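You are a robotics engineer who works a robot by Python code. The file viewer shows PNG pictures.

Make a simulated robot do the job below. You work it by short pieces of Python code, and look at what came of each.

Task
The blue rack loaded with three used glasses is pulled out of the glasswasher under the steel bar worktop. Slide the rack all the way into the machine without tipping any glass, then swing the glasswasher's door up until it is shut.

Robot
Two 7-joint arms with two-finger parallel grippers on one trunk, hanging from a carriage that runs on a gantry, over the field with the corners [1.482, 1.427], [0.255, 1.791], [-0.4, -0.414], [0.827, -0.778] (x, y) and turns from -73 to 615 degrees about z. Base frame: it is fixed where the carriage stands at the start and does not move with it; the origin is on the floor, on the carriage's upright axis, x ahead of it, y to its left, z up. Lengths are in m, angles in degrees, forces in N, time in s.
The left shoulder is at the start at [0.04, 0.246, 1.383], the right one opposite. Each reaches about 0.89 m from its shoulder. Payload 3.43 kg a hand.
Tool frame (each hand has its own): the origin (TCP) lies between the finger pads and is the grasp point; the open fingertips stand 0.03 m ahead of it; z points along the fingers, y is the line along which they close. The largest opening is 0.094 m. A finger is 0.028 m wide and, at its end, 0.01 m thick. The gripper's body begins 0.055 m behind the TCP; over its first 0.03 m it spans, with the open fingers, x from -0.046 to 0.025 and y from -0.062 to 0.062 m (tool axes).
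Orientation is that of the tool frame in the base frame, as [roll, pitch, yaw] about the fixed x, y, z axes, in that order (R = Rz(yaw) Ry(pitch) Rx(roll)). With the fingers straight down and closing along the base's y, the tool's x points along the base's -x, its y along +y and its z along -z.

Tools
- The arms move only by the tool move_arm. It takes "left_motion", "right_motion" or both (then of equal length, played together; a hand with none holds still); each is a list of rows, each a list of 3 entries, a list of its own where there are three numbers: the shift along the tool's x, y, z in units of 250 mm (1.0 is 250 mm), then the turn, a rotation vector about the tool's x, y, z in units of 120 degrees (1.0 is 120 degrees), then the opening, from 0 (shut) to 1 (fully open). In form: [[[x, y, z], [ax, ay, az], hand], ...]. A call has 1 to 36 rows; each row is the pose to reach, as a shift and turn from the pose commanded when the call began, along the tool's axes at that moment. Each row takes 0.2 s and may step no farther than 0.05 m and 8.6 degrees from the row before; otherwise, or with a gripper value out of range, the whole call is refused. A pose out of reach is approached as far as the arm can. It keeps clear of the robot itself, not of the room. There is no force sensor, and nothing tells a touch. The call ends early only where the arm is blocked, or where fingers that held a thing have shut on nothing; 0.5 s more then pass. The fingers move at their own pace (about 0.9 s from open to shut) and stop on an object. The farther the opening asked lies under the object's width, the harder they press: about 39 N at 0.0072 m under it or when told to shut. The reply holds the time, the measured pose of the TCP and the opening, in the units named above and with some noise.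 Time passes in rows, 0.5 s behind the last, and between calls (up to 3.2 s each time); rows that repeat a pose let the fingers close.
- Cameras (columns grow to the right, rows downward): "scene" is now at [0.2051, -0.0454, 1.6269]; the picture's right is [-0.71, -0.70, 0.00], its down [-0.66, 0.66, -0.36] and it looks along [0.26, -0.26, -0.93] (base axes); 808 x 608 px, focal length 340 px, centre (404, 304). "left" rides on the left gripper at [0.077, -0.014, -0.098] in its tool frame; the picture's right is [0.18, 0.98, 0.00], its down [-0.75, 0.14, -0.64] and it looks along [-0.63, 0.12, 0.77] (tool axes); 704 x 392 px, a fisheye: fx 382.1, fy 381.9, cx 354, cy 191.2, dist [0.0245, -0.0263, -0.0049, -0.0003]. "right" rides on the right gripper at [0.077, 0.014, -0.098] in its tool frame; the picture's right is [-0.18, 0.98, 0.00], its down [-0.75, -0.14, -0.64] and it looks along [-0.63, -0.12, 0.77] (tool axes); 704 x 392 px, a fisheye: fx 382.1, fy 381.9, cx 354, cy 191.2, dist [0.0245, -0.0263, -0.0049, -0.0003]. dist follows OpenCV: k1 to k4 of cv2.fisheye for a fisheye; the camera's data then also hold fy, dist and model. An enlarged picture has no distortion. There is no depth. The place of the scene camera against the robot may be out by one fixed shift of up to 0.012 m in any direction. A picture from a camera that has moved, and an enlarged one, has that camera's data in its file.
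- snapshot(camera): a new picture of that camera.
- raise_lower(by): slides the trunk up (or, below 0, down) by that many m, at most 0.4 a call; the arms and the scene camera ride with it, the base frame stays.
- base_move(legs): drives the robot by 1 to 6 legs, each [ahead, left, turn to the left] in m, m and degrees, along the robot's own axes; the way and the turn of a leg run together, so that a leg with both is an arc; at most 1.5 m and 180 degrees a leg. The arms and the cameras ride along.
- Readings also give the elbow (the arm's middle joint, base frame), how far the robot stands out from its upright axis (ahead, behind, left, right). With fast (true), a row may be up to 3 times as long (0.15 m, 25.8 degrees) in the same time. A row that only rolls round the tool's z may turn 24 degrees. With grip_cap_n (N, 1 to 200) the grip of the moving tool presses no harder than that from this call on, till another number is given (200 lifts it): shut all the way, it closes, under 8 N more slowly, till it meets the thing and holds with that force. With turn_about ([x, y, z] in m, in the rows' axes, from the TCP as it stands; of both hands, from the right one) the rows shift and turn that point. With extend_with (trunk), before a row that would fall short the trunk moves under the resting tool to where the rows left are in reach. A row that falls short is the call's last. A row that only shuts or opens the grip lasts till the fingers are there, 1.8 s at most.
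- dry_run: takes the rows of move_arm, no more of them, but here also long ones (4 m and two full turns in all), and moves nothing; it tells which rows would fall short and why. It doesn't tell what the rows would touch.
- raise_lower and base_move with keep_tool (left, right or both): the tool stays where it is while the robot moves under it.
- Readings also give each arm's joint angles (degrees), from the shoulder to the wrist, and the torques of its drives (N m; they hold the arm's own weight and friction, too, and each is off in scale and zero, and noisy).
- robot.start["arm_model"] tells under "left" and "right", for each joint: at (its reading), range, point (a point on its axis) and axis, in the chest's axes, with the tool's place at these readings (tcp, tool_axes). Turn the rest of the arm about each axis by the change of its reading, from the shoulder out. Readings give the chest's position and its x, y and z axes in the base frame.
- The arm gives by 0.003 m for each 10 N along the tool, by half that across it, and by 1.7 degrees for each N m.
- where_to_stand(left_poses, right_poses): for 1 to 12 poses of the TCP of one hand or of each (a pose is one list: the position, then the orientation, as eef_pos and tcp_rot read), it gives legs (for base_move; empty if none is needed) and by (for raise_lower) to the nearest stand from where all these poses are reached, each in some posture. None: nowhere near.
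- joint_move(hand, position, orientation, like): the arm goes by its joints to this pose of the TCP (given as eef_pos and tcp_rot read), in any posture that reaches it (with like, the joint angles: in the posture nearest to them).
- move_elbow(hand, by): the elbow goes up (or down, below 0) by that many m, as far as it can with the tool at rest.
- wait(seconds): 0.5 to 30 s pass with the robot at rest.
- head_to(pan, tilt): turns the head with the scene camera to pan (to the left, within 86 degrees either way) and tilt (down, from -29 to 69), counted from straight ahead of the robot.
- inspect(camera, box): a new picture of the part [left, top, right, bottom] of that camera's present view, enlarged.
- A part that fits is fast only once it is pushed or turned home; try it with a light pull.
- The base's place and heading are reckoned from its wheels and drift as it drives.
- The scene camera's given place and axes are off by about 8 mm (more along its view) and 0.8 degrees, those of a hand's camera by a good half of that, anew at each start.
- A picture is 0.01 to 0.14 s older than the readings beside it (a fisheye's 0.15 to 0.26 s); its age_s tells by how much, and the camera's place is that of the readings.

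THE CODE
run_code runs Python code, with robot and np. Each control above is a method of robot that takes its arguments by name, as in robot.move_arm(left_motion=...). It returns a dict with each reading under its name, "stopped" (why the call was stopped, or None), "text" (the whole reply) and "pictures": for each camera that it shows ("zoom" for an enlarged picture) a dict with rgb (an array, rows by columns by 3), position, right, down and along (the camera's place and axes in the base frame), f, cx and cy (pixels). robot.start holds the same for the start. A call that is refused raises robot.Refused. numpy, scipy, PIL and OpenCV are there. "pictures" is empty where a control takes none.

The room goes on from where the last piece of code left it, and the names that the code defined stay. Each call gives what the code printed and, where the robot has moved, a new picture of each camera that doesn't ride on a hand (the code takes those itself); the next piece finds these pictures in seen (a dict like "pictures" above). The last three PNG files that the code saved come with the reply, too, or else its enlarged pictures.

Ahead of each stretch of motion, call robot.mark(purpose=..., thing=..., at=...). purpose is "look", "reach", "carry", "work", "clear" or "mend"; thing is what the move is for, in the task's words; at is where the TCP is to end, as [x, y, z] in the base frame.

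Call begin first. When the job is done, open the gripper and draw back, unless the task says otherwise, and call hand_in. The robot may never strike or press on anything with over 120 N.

Request:
begin()

```text
The code runs in /workdir/runs/start0.
clock: 0.0
left_eef_pos: [0.4618, -0.0445, 1.0089]
left_tcp_rot: [-179.9, 0.1, 180.0]
left_grip_width: 0.0942
left_joint angles: [23.0, -10.4, -39.1, 88.4, 17.2, -113.6, 23.9]
left_joint torques: [20.08, -7.62, 1.6, 7.67, 0.16, -0.15, -0.21]
left_elbow: [0.191, 0.1694, 1.0886]
right_eef_pos: [0.2032, -0.248, 0.8257]
right_tcp_rot: [-180.0, 0.0, -179.9]
right_grip_width: 0.0939
right_joint angles: [-8.4, 48.8, -37.3, 116.8, -67.1, -56.9, 115.9]
right_joint torques: [4.18, 8.21, 4.43, 6.53, -0.03, 0.0, -0.05]
right_elbow: [0.0306, -0.4883, 1.1445]
trunk travel left (down, up): [-0.536, 0.245]
robot x, y, heading: [0.0024, 0.0002, -0.3]
stands out: [0.512, 0.094, 0.313, 0.573]
chest position: [0.0006, 0.0001, 1.3821]
chest axes: [[1.0, 0.0, 0.0], [0.0, 1.0, 0.0], [0.0, 0.0, 1.0]]
head pan, tilt: [-45.2, 68.8]
at 0 s; pictures: scene
```

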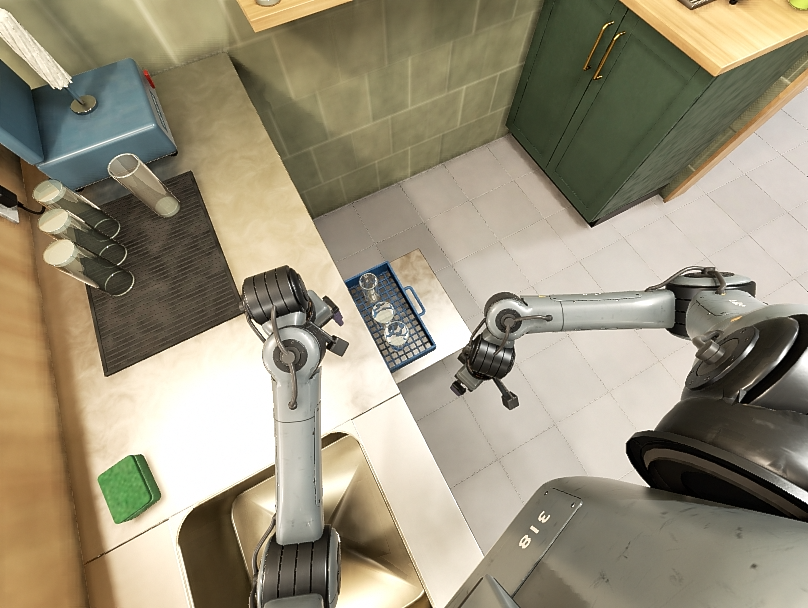

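```python
import json
from PIL import Image
s=robot.start
print({k:(v if k not in('pictures','text') else None) for k,v in s.items()})
p=s['pictures']['scene']
print({k:v for k,v in p.items() if k!='rgb'})
r=robot.inspect(camera='scene',box=[320,230,500,400])
print(r['text']); z=r['pictures']['zoom']; print({k:v for k,v in z.items() if k!='rgb'}); Image.fromarray(z['rgb']).save('z0.png')
Z0=z
for c in ['left','right']:
    r=robot.snapshot(camera=c); q=r['pictures'][c]; Image.fromarray(q['rgb']).save(c+'.png'); print({k:v for k,v in q.items() if k!='rgb'})
    globals()['P0'+c]=q
```

```text
{'stopped': None, 'text': None, 'clock': 0.0, 'left_eef_pos': [0.4618, -0.0445, 1.0089], 'left_tcp_rot': [-179.9, 0.1, 180.0], 'left_grip_width': 0.0942, 'left_joint angles': [23.0, -10.4, -39.1, 88.4, 17.2, -113.6, 23.9], 'left_joint torques': [20.08, -7.62, 1.6, 7.67, 0.16, -0.15, -0.21], 'left_elbow': [0.191, 0.1694, 1.0886], 'right_eef_pos': [0.2032, -0.248, 0.8257], 'right_tcp_rot': [-180.0, 0.0, -179.9], 'right_grip_width': 0.0939, 'right_joint angles': [-8.4, 48.8, -37.3, 116.8, -67.1, -56.9, 115.9], 'right_joint torques': [4.18, 8.21, 4.43, 6.53, -0.03, 0.0, -0.05], 'right_elbow': [0.0306, -0.4883, 1.1445], 'trunk travel left (down, up)': [-0.536, 0.245], 'robot x, y, heading': [0.0024, 0.0002, -0.3], 'stands out': [0.512, 0.094, 0.313, 0.573], 'chest position': [0.0006, 0.0001, 1.3821], 'chest axes': [[1.0, 0.0, 0.0], [0.0, 1.0, 0.0], [0.0, 0.0, 1.0]], 'head pan, tilt': [-45.2, 68.8], 'pictures': None, 'arm_model': {'left': {'at': [23.05, -10.38, -39.07, 88.39, 17.2, -113.63, 23.89], 'range': [[-66.0, 170.0], [-23.0, 147.0], [-147.0, 147.0], [2.0, 144.0], [-84.0, 84.0], [-115.0, 115.0], [-172.0, 172.0]], 'point': [[0.04, 0.1732, 0.0], [0.04, 0.2462, 0.0], [0.0791, 0.2279, -0.092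], [0.1914, 0.1657, -0.2939], [0.3955, -0.0162, -0.2142], [0.4609, -0.0452, -0.1829], [0.4609, -0.0452, -0.2379]], 'axis': [[0.0, -1.0, 0.0], [0.9202, 0.0, 0.3915], [-0.3851, 0.1802, 0.9051], [-0.6348, -0.7636, -0.1181], [-0.3661, 0.1626, 0.9163], [-0.4051, -0.9143, 0.0004], [0.0005, 0.0003, 1.0]], 'slides': [False, False, False, False, False, False, False], 'tcp': [0.4609, -0.0452, -0.3729], 'tool_axes': [[-1.0, 0.0001, 0.0005], [0.0001, 1.0, -0.0003], [-0.0005, -0.0003, -1.0]]}, 'right': {'at': [-8.35, 48.81, -37.34, 116.77, -67.1, -56.85, 115.93], 'range': [[-66.0, 170.0], [-23.0, 147.0], [-147.0, 147.0], [2.0, 144.0], [-84.0, 84.0], [-115.0, 115.0], [-172.0, 172.0]], 'point': [[0.04, -0.1732, 0.0], [0.04, -0.2462, 0.0], [0.0303, -0.3227, -0.0662], [0.0301, -0.4887, -0.2384], [0.2318, -0.3072, -0.3249], [0.2032, -0.2483, -0.3677], [0.2032, -0.2483, -0.4227]], 'axis': [[0.0, -1.0, 0.0], [-0.9894, 0.0, 0.1453], [-0.0957, -0.7526, -0.6515], [0.6871, -0.5235, 0.5038], [0.239, -0.492, -0.8371], [0.8995, 0.437, -0.0001], [0.0, -0.0003, -1.0]], 'slides': [False, False, False, False, False, False, False], 'tcp': [0.2032, -0.2484, -0.5577], 'tool_axes': [[-1.0, 0.0002, 0.0], [0.0002, 1.0, -0.0003], [0.0, -0.0003, -1.0]]}}}
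{'position': array([ 0.2051, -0.0454,  1.6269]), 'right': array([-0.7097, -0.7045,  0.    ]), 'down': array([-0.6566,  0.6615, -0.3624]), 'along': array([ 0.2553, -0.2572, -0.932 ]), 'f': 339.9, 'cx': 404.0, 'cy': 304.0, 'age_s': 0.033}
3.58 times; it has an f, cx and cy of its own
{'position': array([ 0.2051, -0.0454,  1.6269]), 'right': array([-0.7097, -0.7045,  0.    ]), 'down': array([-0.6566,  0.6615, -0.3624]), 'along': array([ 0.2553, -0.2572, -0.932 ]), 'f': 1215.8, 'cx': 382.5, 'cy': 264.7, 'age_s': 0.033}
{'position': array([ 0.3832, -0.0601,  1.1076]), 'right': array([-1.839e-01,  9.829e-01, -1.000e-04]), 'down': array([0.7538, 0.141 , 0.6418]), 'along': array([ 0.6308,  0.118 , -0.7669]), 'f': 382.1, 'cx': 354.0, 'cy': 191.2, 'fy': 381.9, 'dist': array([ 0.0245, -0.0263, -0.0049, -0.0003]), 'model': 'fisheye', 'age_s': 0.236}
{'position': array([ 0.1263, -0.2334,  0.924 ]), 'right': array([ 0.1852,  0.9827, -0.0015]), 'down': array([ 0.7533, -0.141 ,  0.6424]), 'along': array([ 0.631 , -0.1202, -0.7664]), 'f': 382.1, 'cx': 354.0, 'cy': 191.2, 'fy': 381.9, 'dist': array([ 0.0245, -0.0263, -0.0049, -0.0003]), 'model': 'fisheye', 'age_s': 0.226}
at 0 s; pictures: z0.png, left.png, right.png
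```

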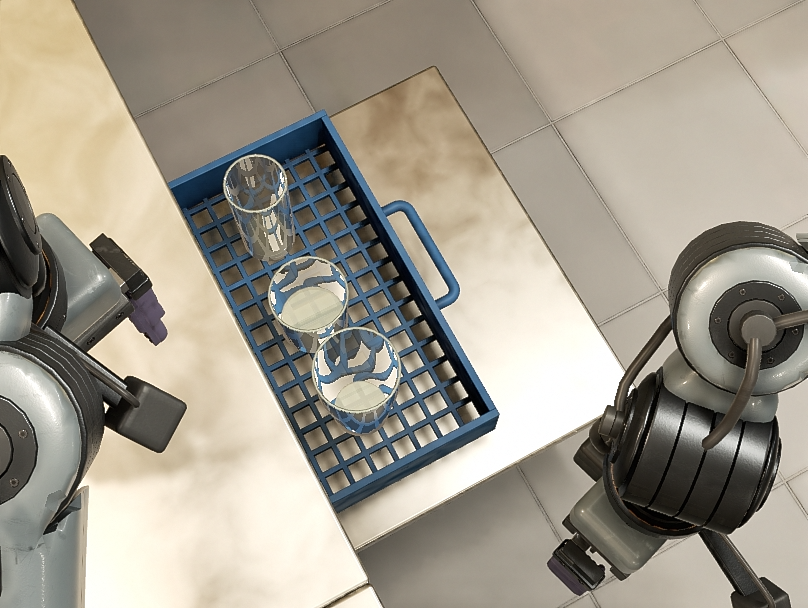

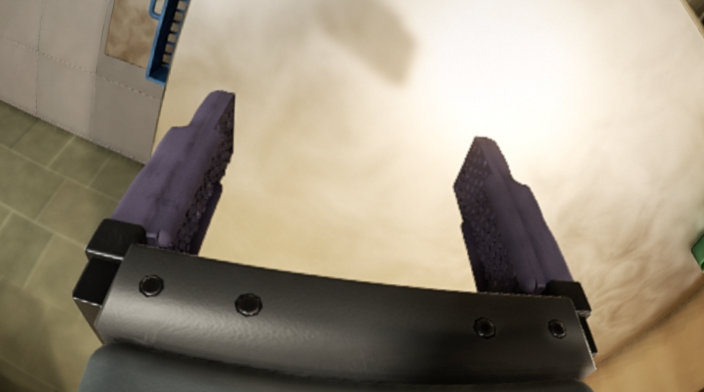

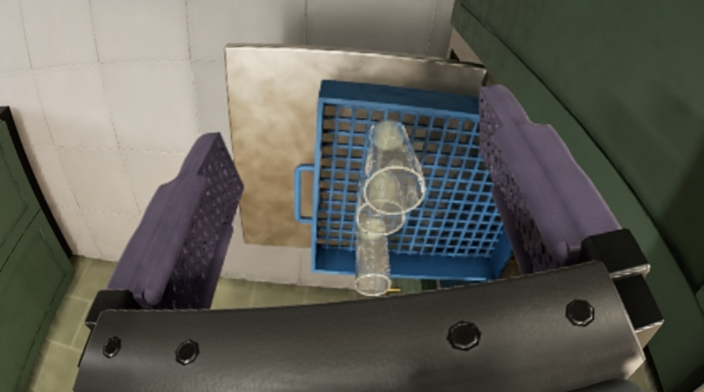

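```python
import cv2
from scipy.spatial.transform import Rotation as Rot
np.set_printoptions(precision=4,suppress=True)
def ray(p,u,v):
    if p.get('model')=='fisheye':
        K=np.array([[p['f'],0,p['cx']],[0,p['fy'],p['cy']],[0,0,1]])
        x,y=cv2.fisheye.undistortPoints(np.array([[[u,v]]],float),K,np.array(p['dist'],float))[0,0]
    else:
        x=(u-p['cx'])/p['f']; y=(v-p['cy'])/p.get('fy',p['f'])
    d=x*np.array(p['right'])+y*np.array(p['down'])+np.array(p['along'])
    return np.array(p['position']),d/np.linalg.norm(d)
def onz(p,u,v,z):
    o,d=ray(p,u,v); return o+d*(z-o[2])/d[2]
def tri(*obs):
    A=np.zeros((3,3));b=np.zeros(3);rs=[]
    for p,u,v in obs:
        o,d=ray(p,u,v);M=np.eye(3)-np.outer(d,d);A+=M;b+=M@o;rs.append((o,M))
    x=np.linalg.solve(A,b)
    return x,[round(float(np.linalg.norm(M@(x-o))),4) for o,M in rs]
def proj(p,X):
    d=np.array(X)-p['position'];c=np.array([d@p['right'],d@p['down'],d@p['along']])
    if p.get('model')=='fisheye':
        r=np.hypot(c[0],c[1]);th=np.arctan2(r,c[2]);k=p['dist']
        t=th*(1+k[0]*th**2+k[1]*th**4+k[2]*th**6+k[3]*th**8)
        return np.array([p['cx']+p['f']*t*c[0]/r,p['cy']+p['fy']*t*c[1]/r])
    return np.array([p['cx']+p['f']*c[0]/c[2],p['cy']+p.get('fy',p['f'])*c[1]/c[2]])
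def zoom(cam,box,name=None):
    r=robot.inspect(camera=cam,box=box); z=r['pictures']['zoom']
    if name: Image.fromarray(z['rgb']).save(name+'.png')
    return z
def snap(cam,name=None):
    q=robot.snapshot(camera=cam)['pictures'][cam]
    if name: Image.fromarray(q['rgb']).save(name+'.png')
    return q
S0=p
ZR1=zoom('right',[210,20,540,310],'a')
ZR2=zoom('right',[400,0,704,200],'b')
ZL1=zoom('left',[90,0,230,110],'c')
print(ZR1['rgb'].shape,{k:v for k,v in ZR1.items() if k!='rgb'})
```

```text
(704, 704, 3) {'position': array([ 0.1263, -0.2334,  0.924 ]), 'right': array([ 0.1852,  0.9827, -0.0015]), 'down': array([ 0.7533, -0.141 ,  0.6424]), 'along': array([ 0.631 , -0.1202, -0.7664]), 'f': 709.1, 'cx': 300.5, 'cy': 413.8, 'age_s': 0.226}
at 0 s; pictures: a.png, b.png, c.png
```

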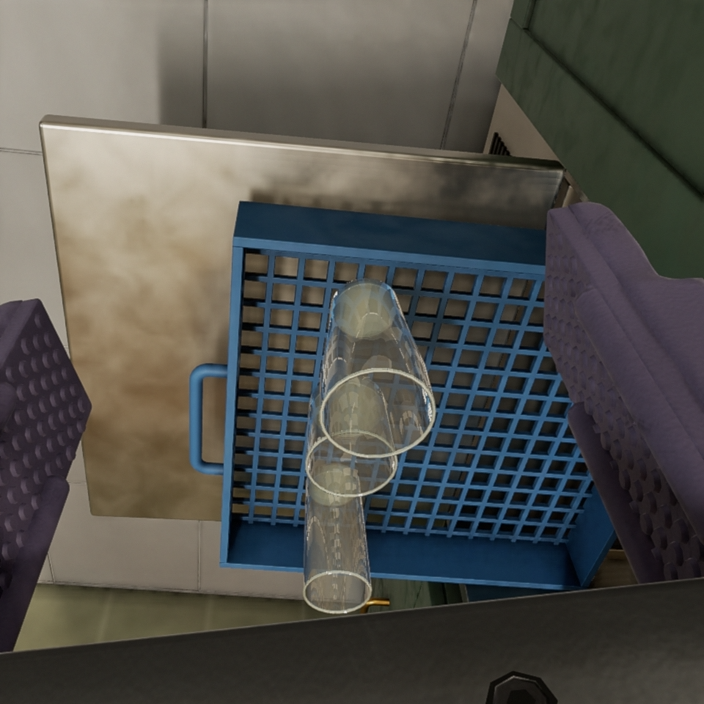

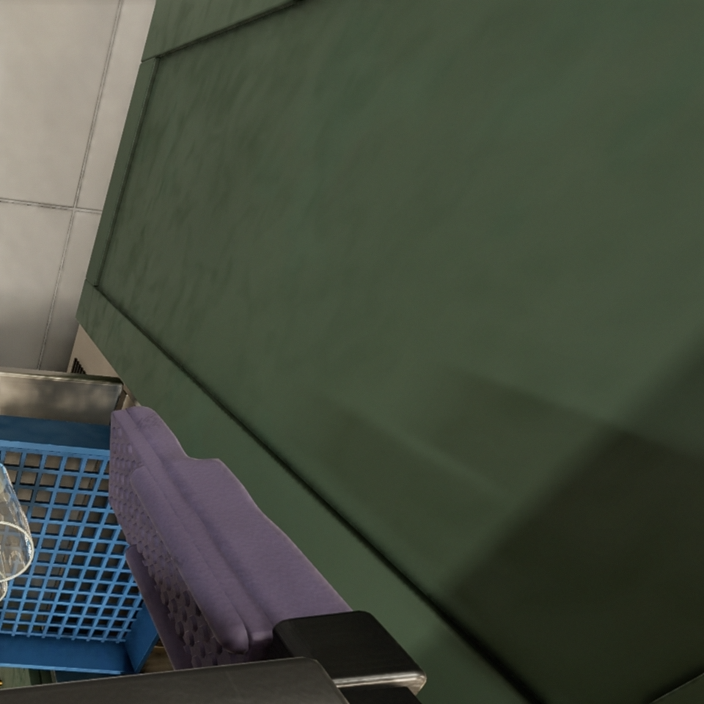

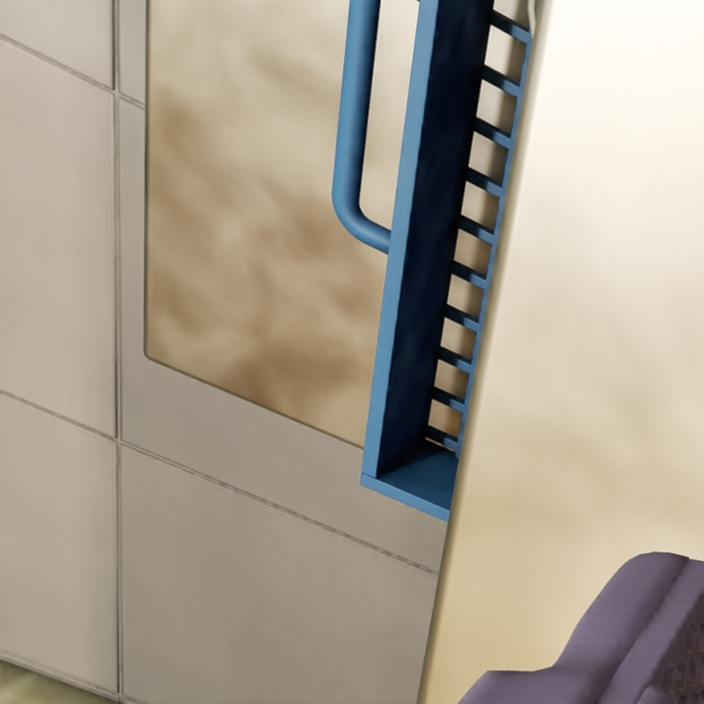

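```python
print('door far corner',tri((Z0,435,67),(ZR1,90,515),(ZL1,146,356)))
print('rack far top',tri((Z0,324,110),(ZR1,220,567),(ZL1,361,484)))
print('rack near top',tri((Z0,499,414),(ZR1,233,238)))
print('rack near bottom',tri((Z0,494,429),(ZR1,239,202)))
print('handle far',tri((Z0,404,206),(ZR1,196,466),(ZL1,348,217)))
print('handle near',tri((Z0,455,294),(ZR1,199,372)))
print('glass near rim',tri((Z0,356,369),(ZR1,378,413)))
print('glass mid rim',tri((Z0,308,295),(ZR1,351,463)))
print('glass far rim',tri((Z0,255,182),(ZR1,337,592)))
for z in [0.3,0.33,0.36]:
    print(z,onz(ZR1,40,124,z),onz(ZR1,562,168,z),onz(ZR1,90,515,z),onz(Z0,435,67,z),onz(Z0,358,551,z),onz(Z0,600,420,z))
for z in [0.85,0.9,0.92]:
    print('edge',z,onz(S0,228,55,z),onz(S0,483,555,z),onz(S0,399,393,z),onz(ZL1,546,0,z),onz(ZL1,421,700,z))
print('floor',onz(ZR1,205,10,0),onz(ZR1,205,120,0),onz(ZL1,118,93,0),onz(ZL1,119,440,0))
```

```text
door far corner (array([ 0.7001, -0.6049,  0.3499]), [0.0208, 0.0081, 0.0144])
rack far top (array([ 0.709 , -0.4376,  0.4477]), [0.0185, 0.0062, 0.0126])
rack near top (array([ 0.3283, -0.3232,  0.489 ]), [0.0058, 0.0058])
rack near bottom (array([ 0.3271, -0.3223,  0.4347]), [0.0055, 0.0055])
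handle far (array([ 0.5745, -0.4257,  0.4291]), [0.0177, 0.0055, 0.0131])
handle near (array([ 0.4487, -0.387 ,  0.4633]), [0.0084, 0.0084])
glass near rim (array([ 0.4418, -0.2453,  0.5552]), [0.0062, 0.0062])
glass mid rim (array([ 0.5429, -0.2759,  0.4953]), [0.0071, 0.0071])
glass far rim (array([ 0.6496, -0.3082,  0.5454]), [0.009, 0.009])
0.3 [ 0.2811 -0.4904  0.3   ] [ 0.4026 -0.0499  0.3   ] [ 0.7589 -0.6332  0.3   ] [ 0.7088 -0.646   0.3   ] [ 0.3551 -0.1592  0.3   ] [ 0.2654 -0.4506  0.3   ]
0.33 [ 0.2736 -0.4781  0.33  ] [ 0.3893 -0.0587  0.33  ] [ 0.7285 -0.614   0.33  ] [ 0.6974 -0.6324  0.33  ] [ 0.3517 -0.1566  0.33  ] [ 0.2641 -0.4414  0.33  ]
0.36 [ 0.2662 -0.4657  0.36  ] [ 0.376  -0.0675  0.36  ] [ 0.698  -0.5948  0.36  ] [ 0.686  -0.6189  0.36  ] [ 0.3483 -0.154   0.36  ] [ 0.2627 -0.4323  0.36  ]
edge 0.85 [ 1.4917 -0.4848  0.85  ] [-0.0504 -0.0017  0.85  ] [ 0.2761 -0.1011  0.85  ] [ 0.4166 -0.1534  0.85  ] [ 0.5664 -0.1994  0.85  ]
edge 0.9 [ 1.4089 -0.4566  0.9   ] [-0.034  -0.0045  0.9   ] [ 0.2715 -0.0975  0.9   ] [ 0.4101 -0.1353  0.9   ] [ 0.5308 -0.1724  0.9   ]
edge 0.92 [ 1.3758 -0.4452  0.92  ] [-0.0274 -0.0056  0.92  ] [ 0.2697 -0.0961  0.92  ] [ 0.4075 -0.1281  0.92  ] [ 0.5166 -0.1615  0.92  ]
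floor [ 0.2708 -0.374   0.    ] [ 0.3894 -0.4072  0.    ] [ 0.6474 -0.7923  0.    ] [ 0.9344 -0.8811  0.    ]
at 0 s; pictures: none, as the robot has not moved
```

```python
ang=np.degrees(np.arctan2(1.427+0.778,1.482-0.827))-90
print(ang)
RW=Rot.from_euler('z',ang,degrees=True).as_matrix()  # room -> base
def toR(X): return RW.T@np.array(X)
def toB(X): return RW@np.array(X)
for n,(u,v,z) in dict(cab1=(590,226,0),cab2=(510,133,0),wall1=(316,218,0),wall2=(440,163,0),wtend=(228,55,.9),mat1=(191,171,.9),mat2=(243,313,.9),mat3=(105,376,.9),gl=(167,206,.9),gl2=(118,282,.9),cabtop=(716,75,.9),cabtop2=(622,0,.9),cab3=(667,201,0)).items():
    print(n,toR(onz(S0,u,v,z)))
for z in [1.0,1.05,1.1,1.2]:
    print('shelf',z,toR(onz(S0,254,31,z)),toR(onz(S0,352,0,z)),toR(onz(S0,237,0,z)))
a=zoom('scene',[180,0,420,180],'a')
b=zoom('scene',[420,400,808,608],'b')
c=zoom('scene',[380,265,450,335],'c');Z1=c
```

```text
-16.54416546764159
cab1 [ 0.6755 -1.4353  0.    ]
cab2 [ 1.4677 -1.4444  0.    ]
wall1 [ 1.4662 -0.1009  0.    ]
wall2 [ 1.4717 -0.9264  0.    ]
wtend [ 1.4806 -0.0365  0.9   ]
mat1 [1.0729 0.1998 0.9   ]
mat2 [0.6137 0.2107 0.9   ]
mat3 [0.6179 0.514  0.9   ]
gl [0.9898 0.2863 0.9   ]
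gl2 [0.8292 0.4433 0.9   ]
cabtop [ 0.6625 -1.3383  0.9   ]
cabtop2 [ 1.0965 -1.3442  0.9   ]
cab3 [ 0.5946 -1.9407 -0.    ]
shelf 1.0 [ 1.3701 -0.1277  1.    ] [ 1.3674 -0.4384  1.    ] [ 1.5348 -0.1323  1.    ]
shelf 1.05 [ 1.2775 -0.1163  1.05  ] [ 1.2751 -0.4023  1.05  ] [ 1.4291 -0.1205  1.05  ]
shelf 1.1 [ 1.1849 -0.105   1.1   ] [ 1.1827 -0.3661  1.1   ] [ 1.3234 -0.1088  1.1   ]
shelf 1.2 [ 0.9998 -0.0822  1.2   ] [ 0.998  -0.2938  1.2   ] [ 1.112  -0.0853  1.2   ]
at 0 s; pictures: a.png, b.png, c.png
```

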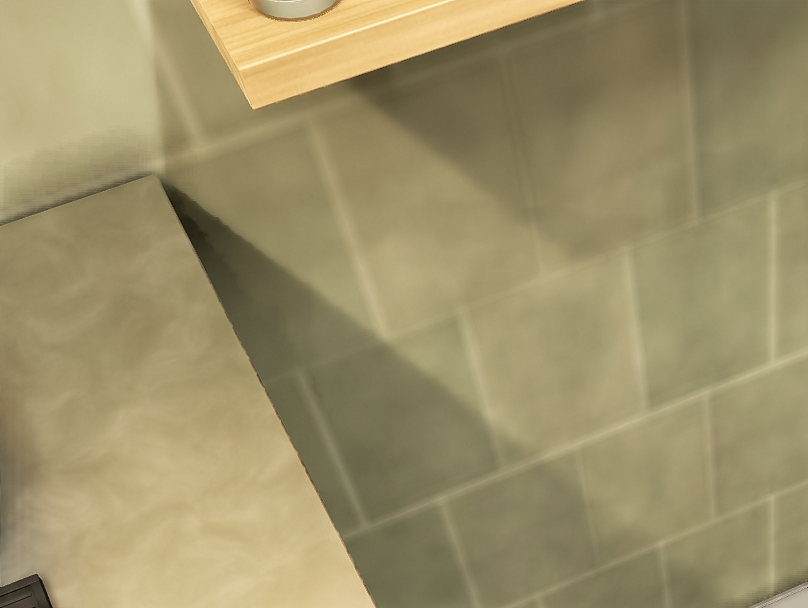

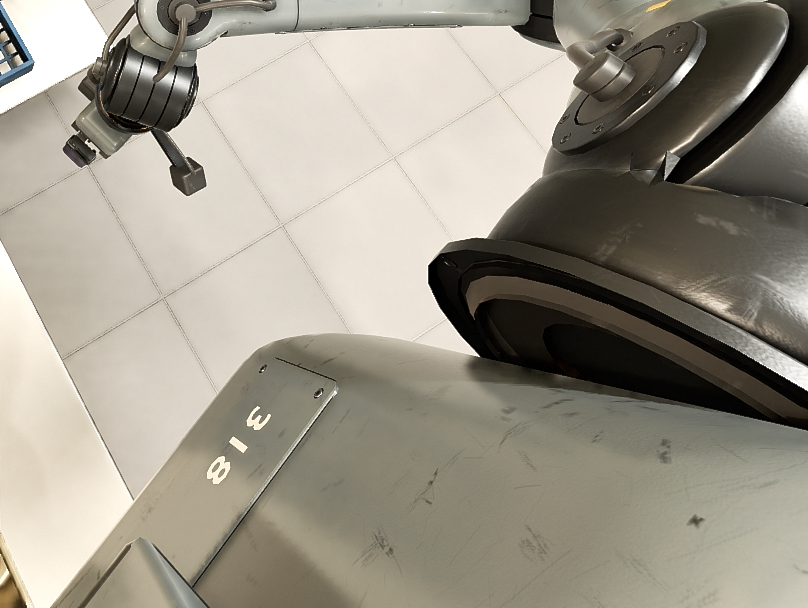

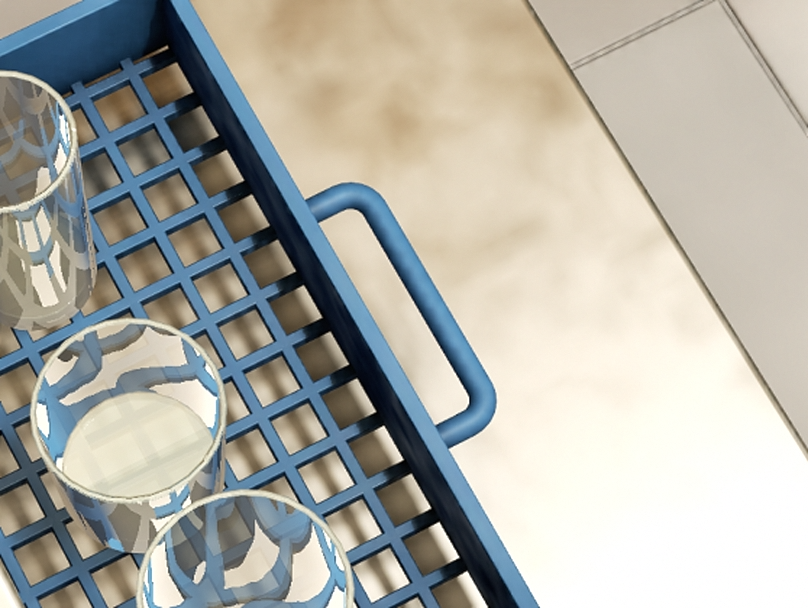

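```python
from scipy.optimize import least_squares
def adj(p,e):
    q=dict(p);M=np.array([p['right'],p['down'],p['along']]).T
    q['position']=np.array(p['position'])+M@e[:3]
    M2=M@Rot.from_rotvec(e[3:6]).as_matrix()
    q['right'],q['down'],q['along']=M2.T
    return q
G0=dict(d0=.385,d1=.825,dv=-.365,dz=.38,hv=.04,r0=.41,r1=.79,rv=-.21,rz=.47,rb=.40,rv2=.17,h0=.54,h1=.66,hbv=-.24,hz=.45,t1u=.85,t1v=-.575,T=.3,wv=-.013,wz=.9,wa=.43,wb=.55,wc=1.48,wd=.29,we=-.03,fa=.37,fb=.49,fc=1.3)
OBS=[('s',Z0,435,67,'d1,dv,dz'),('r',ZR1,90,515,'d1,dv,dz'),('l',ZL1,146,356,'d1,dv,dz'),('r',ZR1,40,124,'d0,dv,dz'),('r',ZR1,563,169,'d0,hv,dz'),
('s',Z0,324,110,'r1,rv,rz'),('r',ZR1,220,567,'r1,rv,rz'),('l',ZL1,361,484,'r1,rv,rz'),('s',Z0,499,414,'r0,rv,rz'),('r',ZR1,233,238,'r0,rv,rz'),
('s',Z0,494,429,'r0,rv,rb'),('r',ZR1,239,202,'r0,rv,rb'),('r',ZR1,588,590,'r1,rv2,rz'),
('s',Z0,404,206,'h1,hbv,hz'),('r',ZR1,198,466,'h1,hbv,hz'),('l',ZL1,350,217,'h1,hbv,hz'),('s',Z0,454,294,'h0,hbv,hz'),('r',ZR1,199,373,'h0,hbv,hz'),
('s',Z0,552,123,'t1u,t1v,0'),('l',ZL1,118,93,'t1u,t1v,0'),('l',ZL1,119,440,'t1u+T,t1v,0'),('s',Z0,722,40,'t1u,t1v-T,0'),('s',Z0,667,292,'t1u-T,t1v,0'),('s',Z0,280,50,'t1u+T,t1v+T,0'),
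('r',ZR1,205,10,'fa,t1v+T,0'),('r',ZR1,204,120,'fb,t1v+T,0'),('r',ZR1,199,570,'fc,t1v+T,0'),('r',ZR2,74,209,'t1u-2*T,t1v+2*T,0'),
('l',ZL1,547,0,'wa,wv,wz'),('l',ZL1,419,700,'wb,wv,wz'),('s',S0,227,52,'wc,wv,wz'),('s',Z0,369,580,'wd,wv,wz'),('s',S0,484,555,'we,wv,wz')]
def BA(G0,OBS,sig={'s':(.008,.008),'l':(.003,.005),'r':(.003,.005)},E0=None,px=1.5,pri={}):
    keys=list(G0);cams=list(sig)
    comp=[compile(o[4],'','eval') for o in OBS]
    def res(x):
        g=dict(zip(keys,x));E={c:x[len(keys)+6*i:len(keys)+6*i+6] for i,c in enumerate(cams)}
        Rw=Rot.from_euler('z',ang+g.get('yaw',0),degrees=True).as_matrix()
        r=[]
        for o,cc in zip(OBS,comp):
            X=Rw@np.array(eval(cc,{'np':np},g),float)
            r+=list((proj(adj(o[1],E[o[0]]),X)-o[2:4])/(px*max(1,o[1]['f']/1200)))
        for c in cams:
            e=E[c]-(E0[c] if E0 else 0); r+=list(e[:3]/sig[c][0])+list(e[3:]/sig[c][1])
        for k,(m,s_) in pri.items(): r.append((eval(k,{},g)-m)/s_)
        return np.array(r)
    o=least_squares(res,np.r_[list(G0.values()),np.zeros(6*len(cams))])
    sd=np.sqrt(np.diag(np.linalg.pinv(o.jac.T@o.jac)))
    print({k:(round(float(v),4),round(float(s_),4)) for k,v,s_ in zip(keys,o.x,sd)})
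    E={c:o.x[len(keys)+6*i:len(keys)+6*i+6] for i,c in enumerate(cams)};print(E)
    print('res',np.round(o.fun[:2*len(OBS)].reshape(-1,2),1).tolist())
    return dict(zip(keys,o.x)),E
G0['yaw']=0
G,E=BA(G0,OBS,pri={'yaw':(0,.4)})
```

```text
{'d0': (0.3902, 0.0032), 'd1': (0.8559, 0.005), 'dv': (-0.375, 0.0043), 'dz': (0.3391, 0.0054), 'hv': (0.0537, 0.004), 'r0': (0.4297, 0.0031), 'r1': (0.8184, 0.0046), 'rv': (-0.2122, 0.0034), 'rz': (0.4341, 0.0045), 'rb': (0.3678, 0.0062), 'rv2': (0.202, 0.0042), 'h0': (0.5668, 0.0037), 'h1': (0.681, 0.0039), 'hbv': (-0.238, 0.0035), 'hz': (0.4204, 0.0046), 't1u': (0.8556, 0.0049), 't1v': (-0.5845, 0.0045), 'T': (0.3051, 0.0012), 'wv': (-0.0078, 0.0032), 'wz': (0.9211, 0.0086), 'wa': (0.4264, 0.0032), 'wb': (0.5417, 0.0076), 'wc': (1.4682, 0.0199), 'wd': (0.2936, 0.0032), 'we': (-0.0171, 0.0052), 'fa': (0.3633, 0.0042), 'fb': (0.4861, 0.0044), 'fc': (1.3925, 0.01), 'yaw': (-0.2367, 0.1787)}
{'s': array([-0.0001, -0.0064,  0.0027, -0.0066, -0.018 , -0.0036]), 'l': array([-0.0002, -0.0002, -0.0026,  0.0033, -0.0021, -0.011 ]), 'r': array([ 0.0014, -0.0003,  0.0017,  0.0037, -0.0047,  0.0075])}
res [[-0.1, -0.4], [1.2, -0.1], [0.1, -0.2], [-0.4, -2.2], [-0.2, 2.4], [0.1, 0.1], [0.0, -0.1], [0.0, 0.2], [0.3, -0.1], [0.2, 0.3], [0.5, 0.0], [0.2, -0.0], [0.0, -0.3], [-0.3, -0.4], [0.3, 0.1], [0.1, -0.2], [0.6, -0.5], [0.2, -0.2], [0.3, 0.3], [-0.3, -0.6], [-0.1, 1.1], [1.3, -0.6], [-2.7, 0.7], [-0.4, 1.0], [-0.3, -0.0], [-0.4, -0.0], [-0.1, -0.0], [-0.6, -0.1], [-0.4, -0.1], [0.6, 0.1], [-0.4, 0.2], [0.1, -0.1], [-0.2, 0.1]]
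at 0 s; pictures: none, as the robot has not moved
```

```python
AM=robot.start['arm_model']
def fk(hand,q):
    m=AM[hand];R=np.eye(3);t=np.zeros(3);pts=[]
    for a0,qq,pt,ax in zip(m['at'],q,m['point'],m['axis']):
        pt=np.array(pt);ax=np.array(ax)/np.linalg.norm(ax)
        pts.append(R@pt+t)
        Ri=Rot.from_rotvec(ax*np.radians(qq-a0)).as_matrix()
        t=R@(pt-Ri@pt)+t;R=R@Ri
    return R@np.array(m['tcp'])+t,R@np.array(m['tool_axes']).T,np.array(pts)
def pose(r,h): return np.array(r[h+'_eef_pos']),Rot.from_euler('xyz',r[h+'_tcp_rot'],degrees=True).as_matrix()
def Rtool(tilt,yaw=0,roll=0):
    # room frame; tilt 0 = straight down, 90 = level, pointing into the machine; camera toward robot / below
    R0=np.array([[0,-1,0],[-1,0,0],[0,0,-1.]])
    return Rot.from_euler('z',yaw,degrees=True).as_matrix()@Rot.from_euler('x',tilt,degrees=True).as_matrix()@R0@Rot.from_euler('z',roll,degrees=True).as_matrix()
def row(p0,R0,p,R,g):
    return [[float(a) for a in R0.T@(p-p0)/.25],[float(a) for a in np.degrees(Rot.from_matrix(R0.T@R).as_rotvec())/120],float(g)]
def virt(P,R,stand):
    u,v,th,dz=stand;Q=Rot.from_euler('z',-th,degrees=True).as_matrix()
    return Q@(np.array(P)-[u,v,dz]),Q@R
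p0,R0=pose(robot.start,'right')
st=(.38,-.5,90,-.4);st2=(.38,-.5,90,-.52)
W=[((.624,-.31,.47),Rtool(45),st),((.624,-.25,.42),Rtool(45),st),((.624,.07,.42),Rtool(45),st),((.7,-.42,.42),Rtool(70),st),((.80,-.44,.28),Rtool(90),st2),((.80,-.37,.28),Rtool(90),st2)]
for a in [20,40,60,75,90]:
    t=np.radians(a);W.append(((.8,.04-.39*np.cos(t)-.02*np.sin(t)-.03,.325+.39*np.sin(t)-.025*np.cos(t)),Rtool(90),st2))
r=robot.dry_run(right_motion=[row(p0,R0,*virt(*w),0) for w in W])
print(r)
```

```text
{'stopped': None, 'text': 'right hand would fall short: row 8, 9, 10, 11 (row 8: joint 1, 5 at its end (1 is at the shoulder); short by 0.053 m and 0.0 degrees; another posture of the arm reaches the last pose; with extend_with the robot looks for a place from which the rows are in reach)', 'right hand would fall short': 'row 8, 9, 10, 11 (row 8: joint 1, 5 at its end (1 is at the shoulder); short by 0.053 m and 0.0 degrees; another posture of the arm reaches the last pose; with extend_with the robot looks for a place from which the rows are in reach)', 'pictures': {}}
at 0 s; pictures: scene
```

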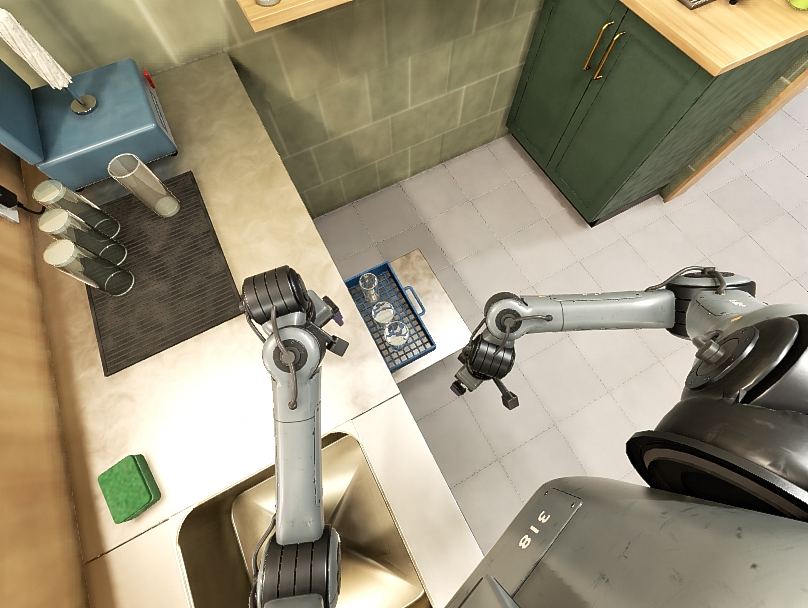

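```python
def ik(hand,p,R,q0,w=0.02):
    rg=np.array(AM[hand]['range']);mid=rg.mean(1);hr=(rg[:,1]-rg[:,0])/2
    def f(q):
        pp,RR,_=fk(hand,q)
        return np.r_[(pp-p)*10,Rot.from_matrix(RR@R.T).as_rotvec()*3,w*((q-mid)/hr)**3,0.0002*(q-q0)]
    o=least_squares(f,np.clip(q0,rg[:,0]+.1,rg[:,1]-.1),bounds=(rg[:,0],rg[:,1]),max_nfev=60)
    return o.x,np.linalg.norm(o.fun[:3])/10,np.min(hr-abs(o.x-mid))
def plan(st,st2,ud,t0,t1,y0=0,y1=0):
    W=[((.624,-.31,.47),Rtool(45),st),((.624,-.25,.42),Rtool(45),st),((.624,.07,.42),Rtool(45),st),(((.624+ud)/2,-.42,.42),Rtool((45+t0)/2,y0/2),st),((ud,-.44,.29),Rtool(t0,y0),st2),((ud,-.37,.29),Rtool(t0,y0),st2)]
    for a in [15,30,45,60,75,90]:
        t=np.radians(a);W.append(((ud,.04-.39*np.cos(t)-.02*np.sin(t)-.03,.325+.39*np.sin(t)-.025*np.cos(t)),Rtool(t0+(t1-t0)*a/90,y0+(y1-y0)*a/90),st2))
    return W
for (u,th) in [(.38,90),(.2,90),(.1,90)]:
  for ud in [.44,.62,.8]:
    for dz,t0,t1 in [(-.5,90,90),(-.5,70,70),(-.45,75,80),(-.4,65,80)]:
        st=(u,-.5,th,-.4);st2=(u,-.5,th,dz)
        r=robot.dry_run(right_motion=[row(p0,R0,*virt(*w),0) for w in plan(st,st2,ud,t0,t1)])
        print(u,th,ud,dz,t0,t1,r['text'][:130])
```

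```text
0.38 90 0.44 -0.5 90 90 right hand would fall short: row 5, 6, 10, 11, 12 (row 5: the arm would meet the robot's body; short by 0.022 m and 5.0 degrees; t
0.38 90 0.44 -0.5 70 70 right hand would fall short: row 9, 10, 11, 12 (row 9: the arm would meet the robot's body; short by 0.011 m and 0.0 degrees; the 
0.38 90 0.44 -0.45 75 80 right hand would fall short: row 5, 6, 11, 12 (row 5: the arm would meet the robot's body; short by 0.011 m and 1.0 degrees; the l
0.38 90 0.44 -0.4 65 80 right hand would fall short: row 5, 6, 11, 12 (row 5: the arm would meet the robot's body; short by 0.014 m and 1.0 degrees; the l
0.38 90 0.62 -0.5 90 90 right hand would fall short: row 10, 11, 12 (row 10: joint 4, 5 at its end (1 is at the shoulder); short by 0.057 m and 0.0 degree
0.38 90 0.62 -0.5 70 70 right hand would fall short: row 9, 10, 11, 12 (row 9: joint 4 at its end (1 is at the shoulder); short by 0.043 m and 0.0 degrees
0.38 90 0.62 -0.45 75 80 right hand would fall short: row 10, 11, 12 (row 10: joint 4, 5 at its end (1 is at the shoulder); short by 0.034 m and 0.0 degree
0.38 90 0.62 -0.4 65 80 every row is in reach
0.38 90 0.8 -0.5 90 90 every row is in reach
0.38 90 0.8 -0.5 70 70 right hand would fall short: row 9, 10, 11, 12 (row 9: joint 1, 5 at its end (1 is at the shoulder); short by 0.099 m and 0.0 degr
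0.38 90 0.8 -0.45 75 80 right hand would fall short: row 10, 11, 12 (row 10: joint 1, 5 at its end (1 is at the shoulder); short by 0.091 m and 1.0 degree
0.38 90 0.8 -0.4 65 80 every row is in reach
0.2 90 0.44 -0.5 90 90 right hand would fall short: row 10, 11, 12 (row 10: joint 4, 5 at its end (1 is at the shoulder); short by 0.057 m and 0.0 degree
0.2 90 0.44 -0.5 70 70 right hand would fall short: row 9, 10, 11, 12 (row 9: joint 4 at its end (1 is at the shoulder); short by 0.043 m and 0.0 degrees
0.2 90 0.44 -0.45 75 80 right hand would fall short: row 10, 11, 12 (row 10: joint 4, 5 at its end (1 is at the shoulder); short by 0.035 m and 0.0 degree
0.2 90 0.44 -0.4 65 80 every row is in reach
0.2 90 0.62 -0.5 90 90 every row is in reach
0.2 90 0.62 -0.5 70 70 right hand would fall short: row 10, 11, 12 (row 10: the arm would meet the robot's body; short by 0.064 m and 0.0 degrees; anothe
0.2 90 0.62 -0.45 75 80 every row is in reach
0.2 90 0.62 -0.4 65 80 every row is in reach
0.2 90 0.8 -0.5 90 90 right hand would fall short: row 5 (row 5: the arm is stretched; short by 0.007 m and 2.0 degrees; another posture of the arm reac
0.2 90 0.8 -0.5 70 70 every row is in reach
0.2 90 0.8 -0.45 75 80 right hand would fall short: row 5 (row 5: the arm is stretched; short by 0.007 m and 1.0 degrees; another posture of the arm reac
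0.2 90 0.8 -0.4 65 80 right hand would fall short: row 5, 6 (row 5: the arm is stretched; short by 0.018 m and 1.0 degrees; another posture of the arm r
0.1 90 0.44 -0.5 90 90 right hand would fall short: row 10, 11, 12 (row 10: joint 4, 5 at its end (1 is at the shoulder); short by 0.022 m and 0.0 degree
0.1 90 0.44 -0.5 70 70 right hand would fall short: row 9, 10, 11, 12 (row 9: joint 4, 5 at its end (1 is at the shoulder); short by 0.022 m and 0.0 degr
0.1 90 0.44 -0.45 75 80 every row is in reach
0.1 90 0.44 -0.4 65 80 every row is in reach
0.1 90 0.62 -0.5 90 90 every row is in reach
0.1 90 0.62 -0.5 70 70 every row is in reach
0.1 90 0.62 -0.45 75 80 every row is in reach
0.1 90 0.62 -0.4 65 80 every row is in reach
0.1 90 0.8 -0.5 90 90 right hand would fall short: row 5, 6, 7 (row 5: the arm is stretched; short by 0.043 m and 11.0 degrees; another posture of the a
0.1 90 0.8 -0.5 70 70 right hand would fall short: row 5, 6 (row 5: the arm is stretched; short by 0.01 m and 1.0 degrees; another posture of the arm re
0.1 90 0.8 -0.45 75 80 right hand would fall short: row 5, 6, 7 (row 5: the arm is stretched; short by 0.048 m and 6.0 degrees; another posture of the ar
0.1 90 0.8 -0.4 65 80 right hand would fall short: row 5, 6, 7 (row 5: the arm is stretched; short by 0.066 m and 5.0 degrees; another posture of the ar
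at 0 s; pictures: scene
```

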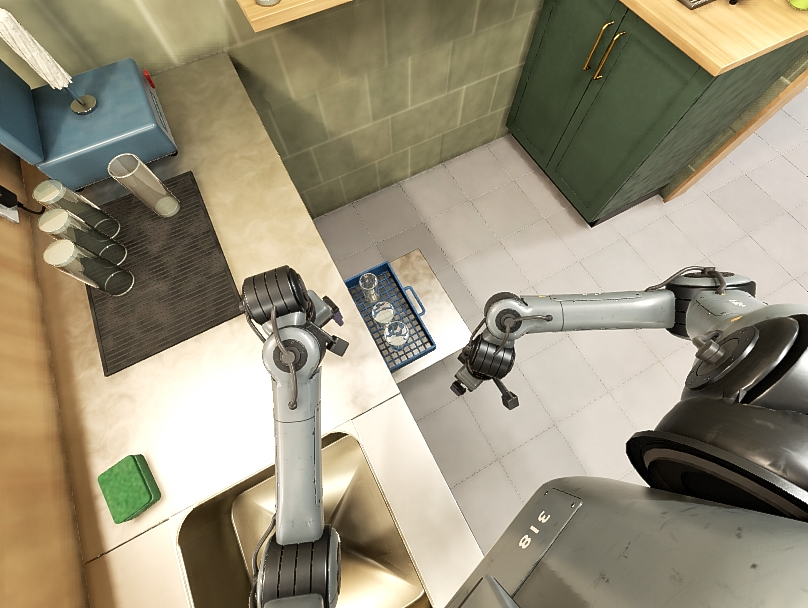

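```python
def show(r):
    for k in ['stopped','clock','robot x, y, heading','chest position','trunk travel left (down, up)','right_joint angles','right_joint torques','right_grip_width']: print(k,r.get(k))
    for h in ['left','right']: print(h,'room',toR(r[h+'_eef_pos']),'rot',r[h+'_tcp_rot'],'elbow',toR(r[h+'_elbow']))
x,y,h=robot.start['robot x, y, heading']
tgt=toB([.18,-.495,0]);th=ang+90-h;t=np.radians(th)
d=Rot.from_euler('z',-h-th/2,degrees=True).apply(tgt-[x,y,0])*(t/2)/np.sin(t/2)
print(d,th)
robot.mark(purpose='reach',thing='blue rack',at=[float(a) for a in toB([.624,-.25,.42])])
r=robot.base_move(legs=[[float(d[0]),float(d[1]),float(th)]])
print(r['text']);show(r)
```

```text
[-0.311  -0.4717  0.    ] 73.7558345323584
clock: 3.8
left_eef_pos: [0.2014, -0.0959, 1.0094]
left_tcp_rot: [180.0, -0.1, -107.2]
left_grip_width: 0.0942
left_joint angles: [23.0, -10.4, -39.1, 88.4, 17.2, -113.6, 23.9]
left_joint torques: [20.01, -7.47, 1.76, 7.55, 0.1, -0.18, -0.15]
left_elbow: [-0.0766, -0.2927, 1.0879]
right_eef_pos: [0.32, -0.4032, 0.8249]
right_tcp_rot: [-179.9, 0.1, -107.2]
right_grip_width: 0.0939
right_joint angles: [-8.4, 48.8, -37.3, 116.8, -67.1, -56.9, 115.9]
right_joint torques: [4.0, 8.09, 4.41, 6.62, 0.08, -0.01, -0.09]
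right_elbow: [0.5, -0.637, 1.143]
trunk travel left (down, up): [-0.536, 0.245]
robot x, y, heading: [0.0237, -0.5231, 73.1]
stands out: [0.512, 0.094, 0.313, 0.573]
chest position: [0.0226, -0.5249, 1.3837]
chest axes: [[0.295, 0.9555, -0.0002], [-0.9555, 0.295, -0.0001], [-0.0001, 0.0002, 1.0]]
head pan, tilt: [-45.2, 68.8]
cut short: leg 1
stopped None
clock 3.8
robot x, y, heading [0.0237, -0.5231, 73.1]
chest position [0.0226, -0.5249, 1.3837]
trunk travel left (down, up) [-0.536, 0.245]
right_joint angles [-8.4, 48.8, -37.3, 116.8, -67.1, -56.9, 115.9]
right_joint torques [4.0, 8.09, 4.41, 6.62, 0.08, -0.01, -0.09]
right_grip_width 0.0939
left room [ 0.2204 -0.0346  1.0094] rot [180.0, -0.1, -107.2] elbow [ 0.0099 -0.3024  1.0879]
right room [ 0.4216 -0.2954  0.8249] rot [-179.9, 0.1, -107.2] elbow [ 0.6607 -0.4683  1.143 ]
at 4 s; pictures: scene
```

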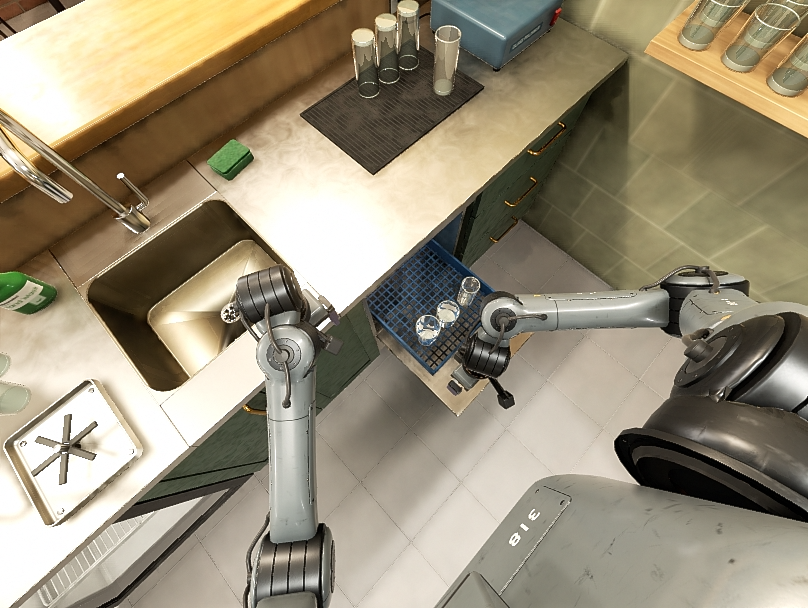

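```python
S1=seen['scene'];last=r
ZS1=zoom('scene',[355,195,545,425],'a')
PR1=snap('right','b')
PL1=snap('left','c')
```

```text
at 4 s; pictures: a.png, b.png, c.png
```

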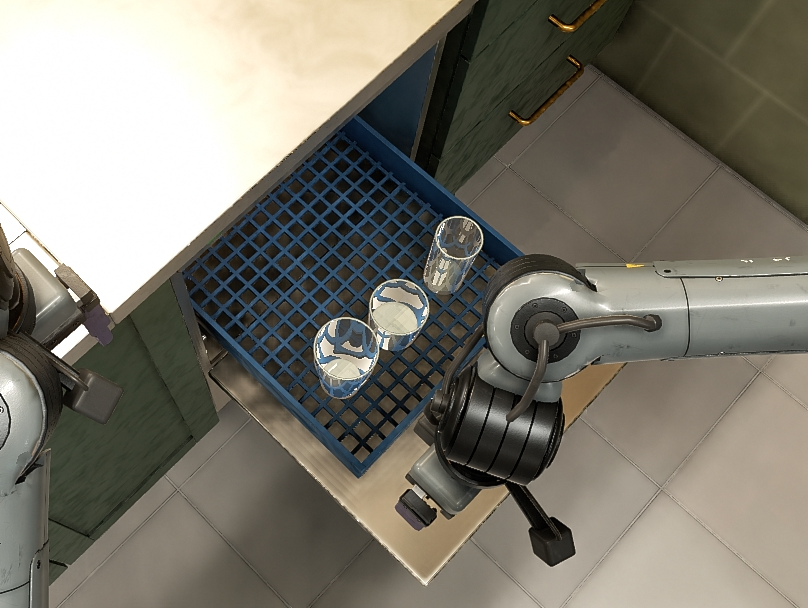

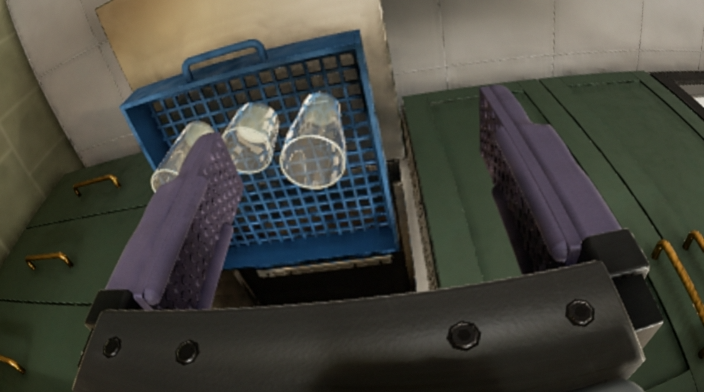

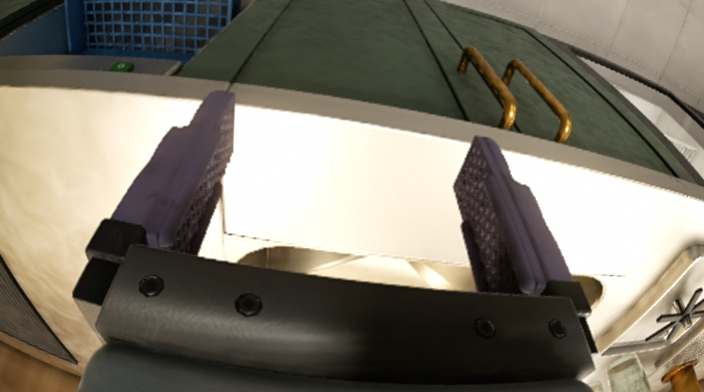

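```python
ZR3=zoom('right',[100,0,420,230],'a')
ZR4=zoom('right',[200,130,460,320],'b')
ZL2=zoom('left',[0,0,260,120],'c')
```

```text
at 4 s; pictures: a.png, b.png, c.png
```

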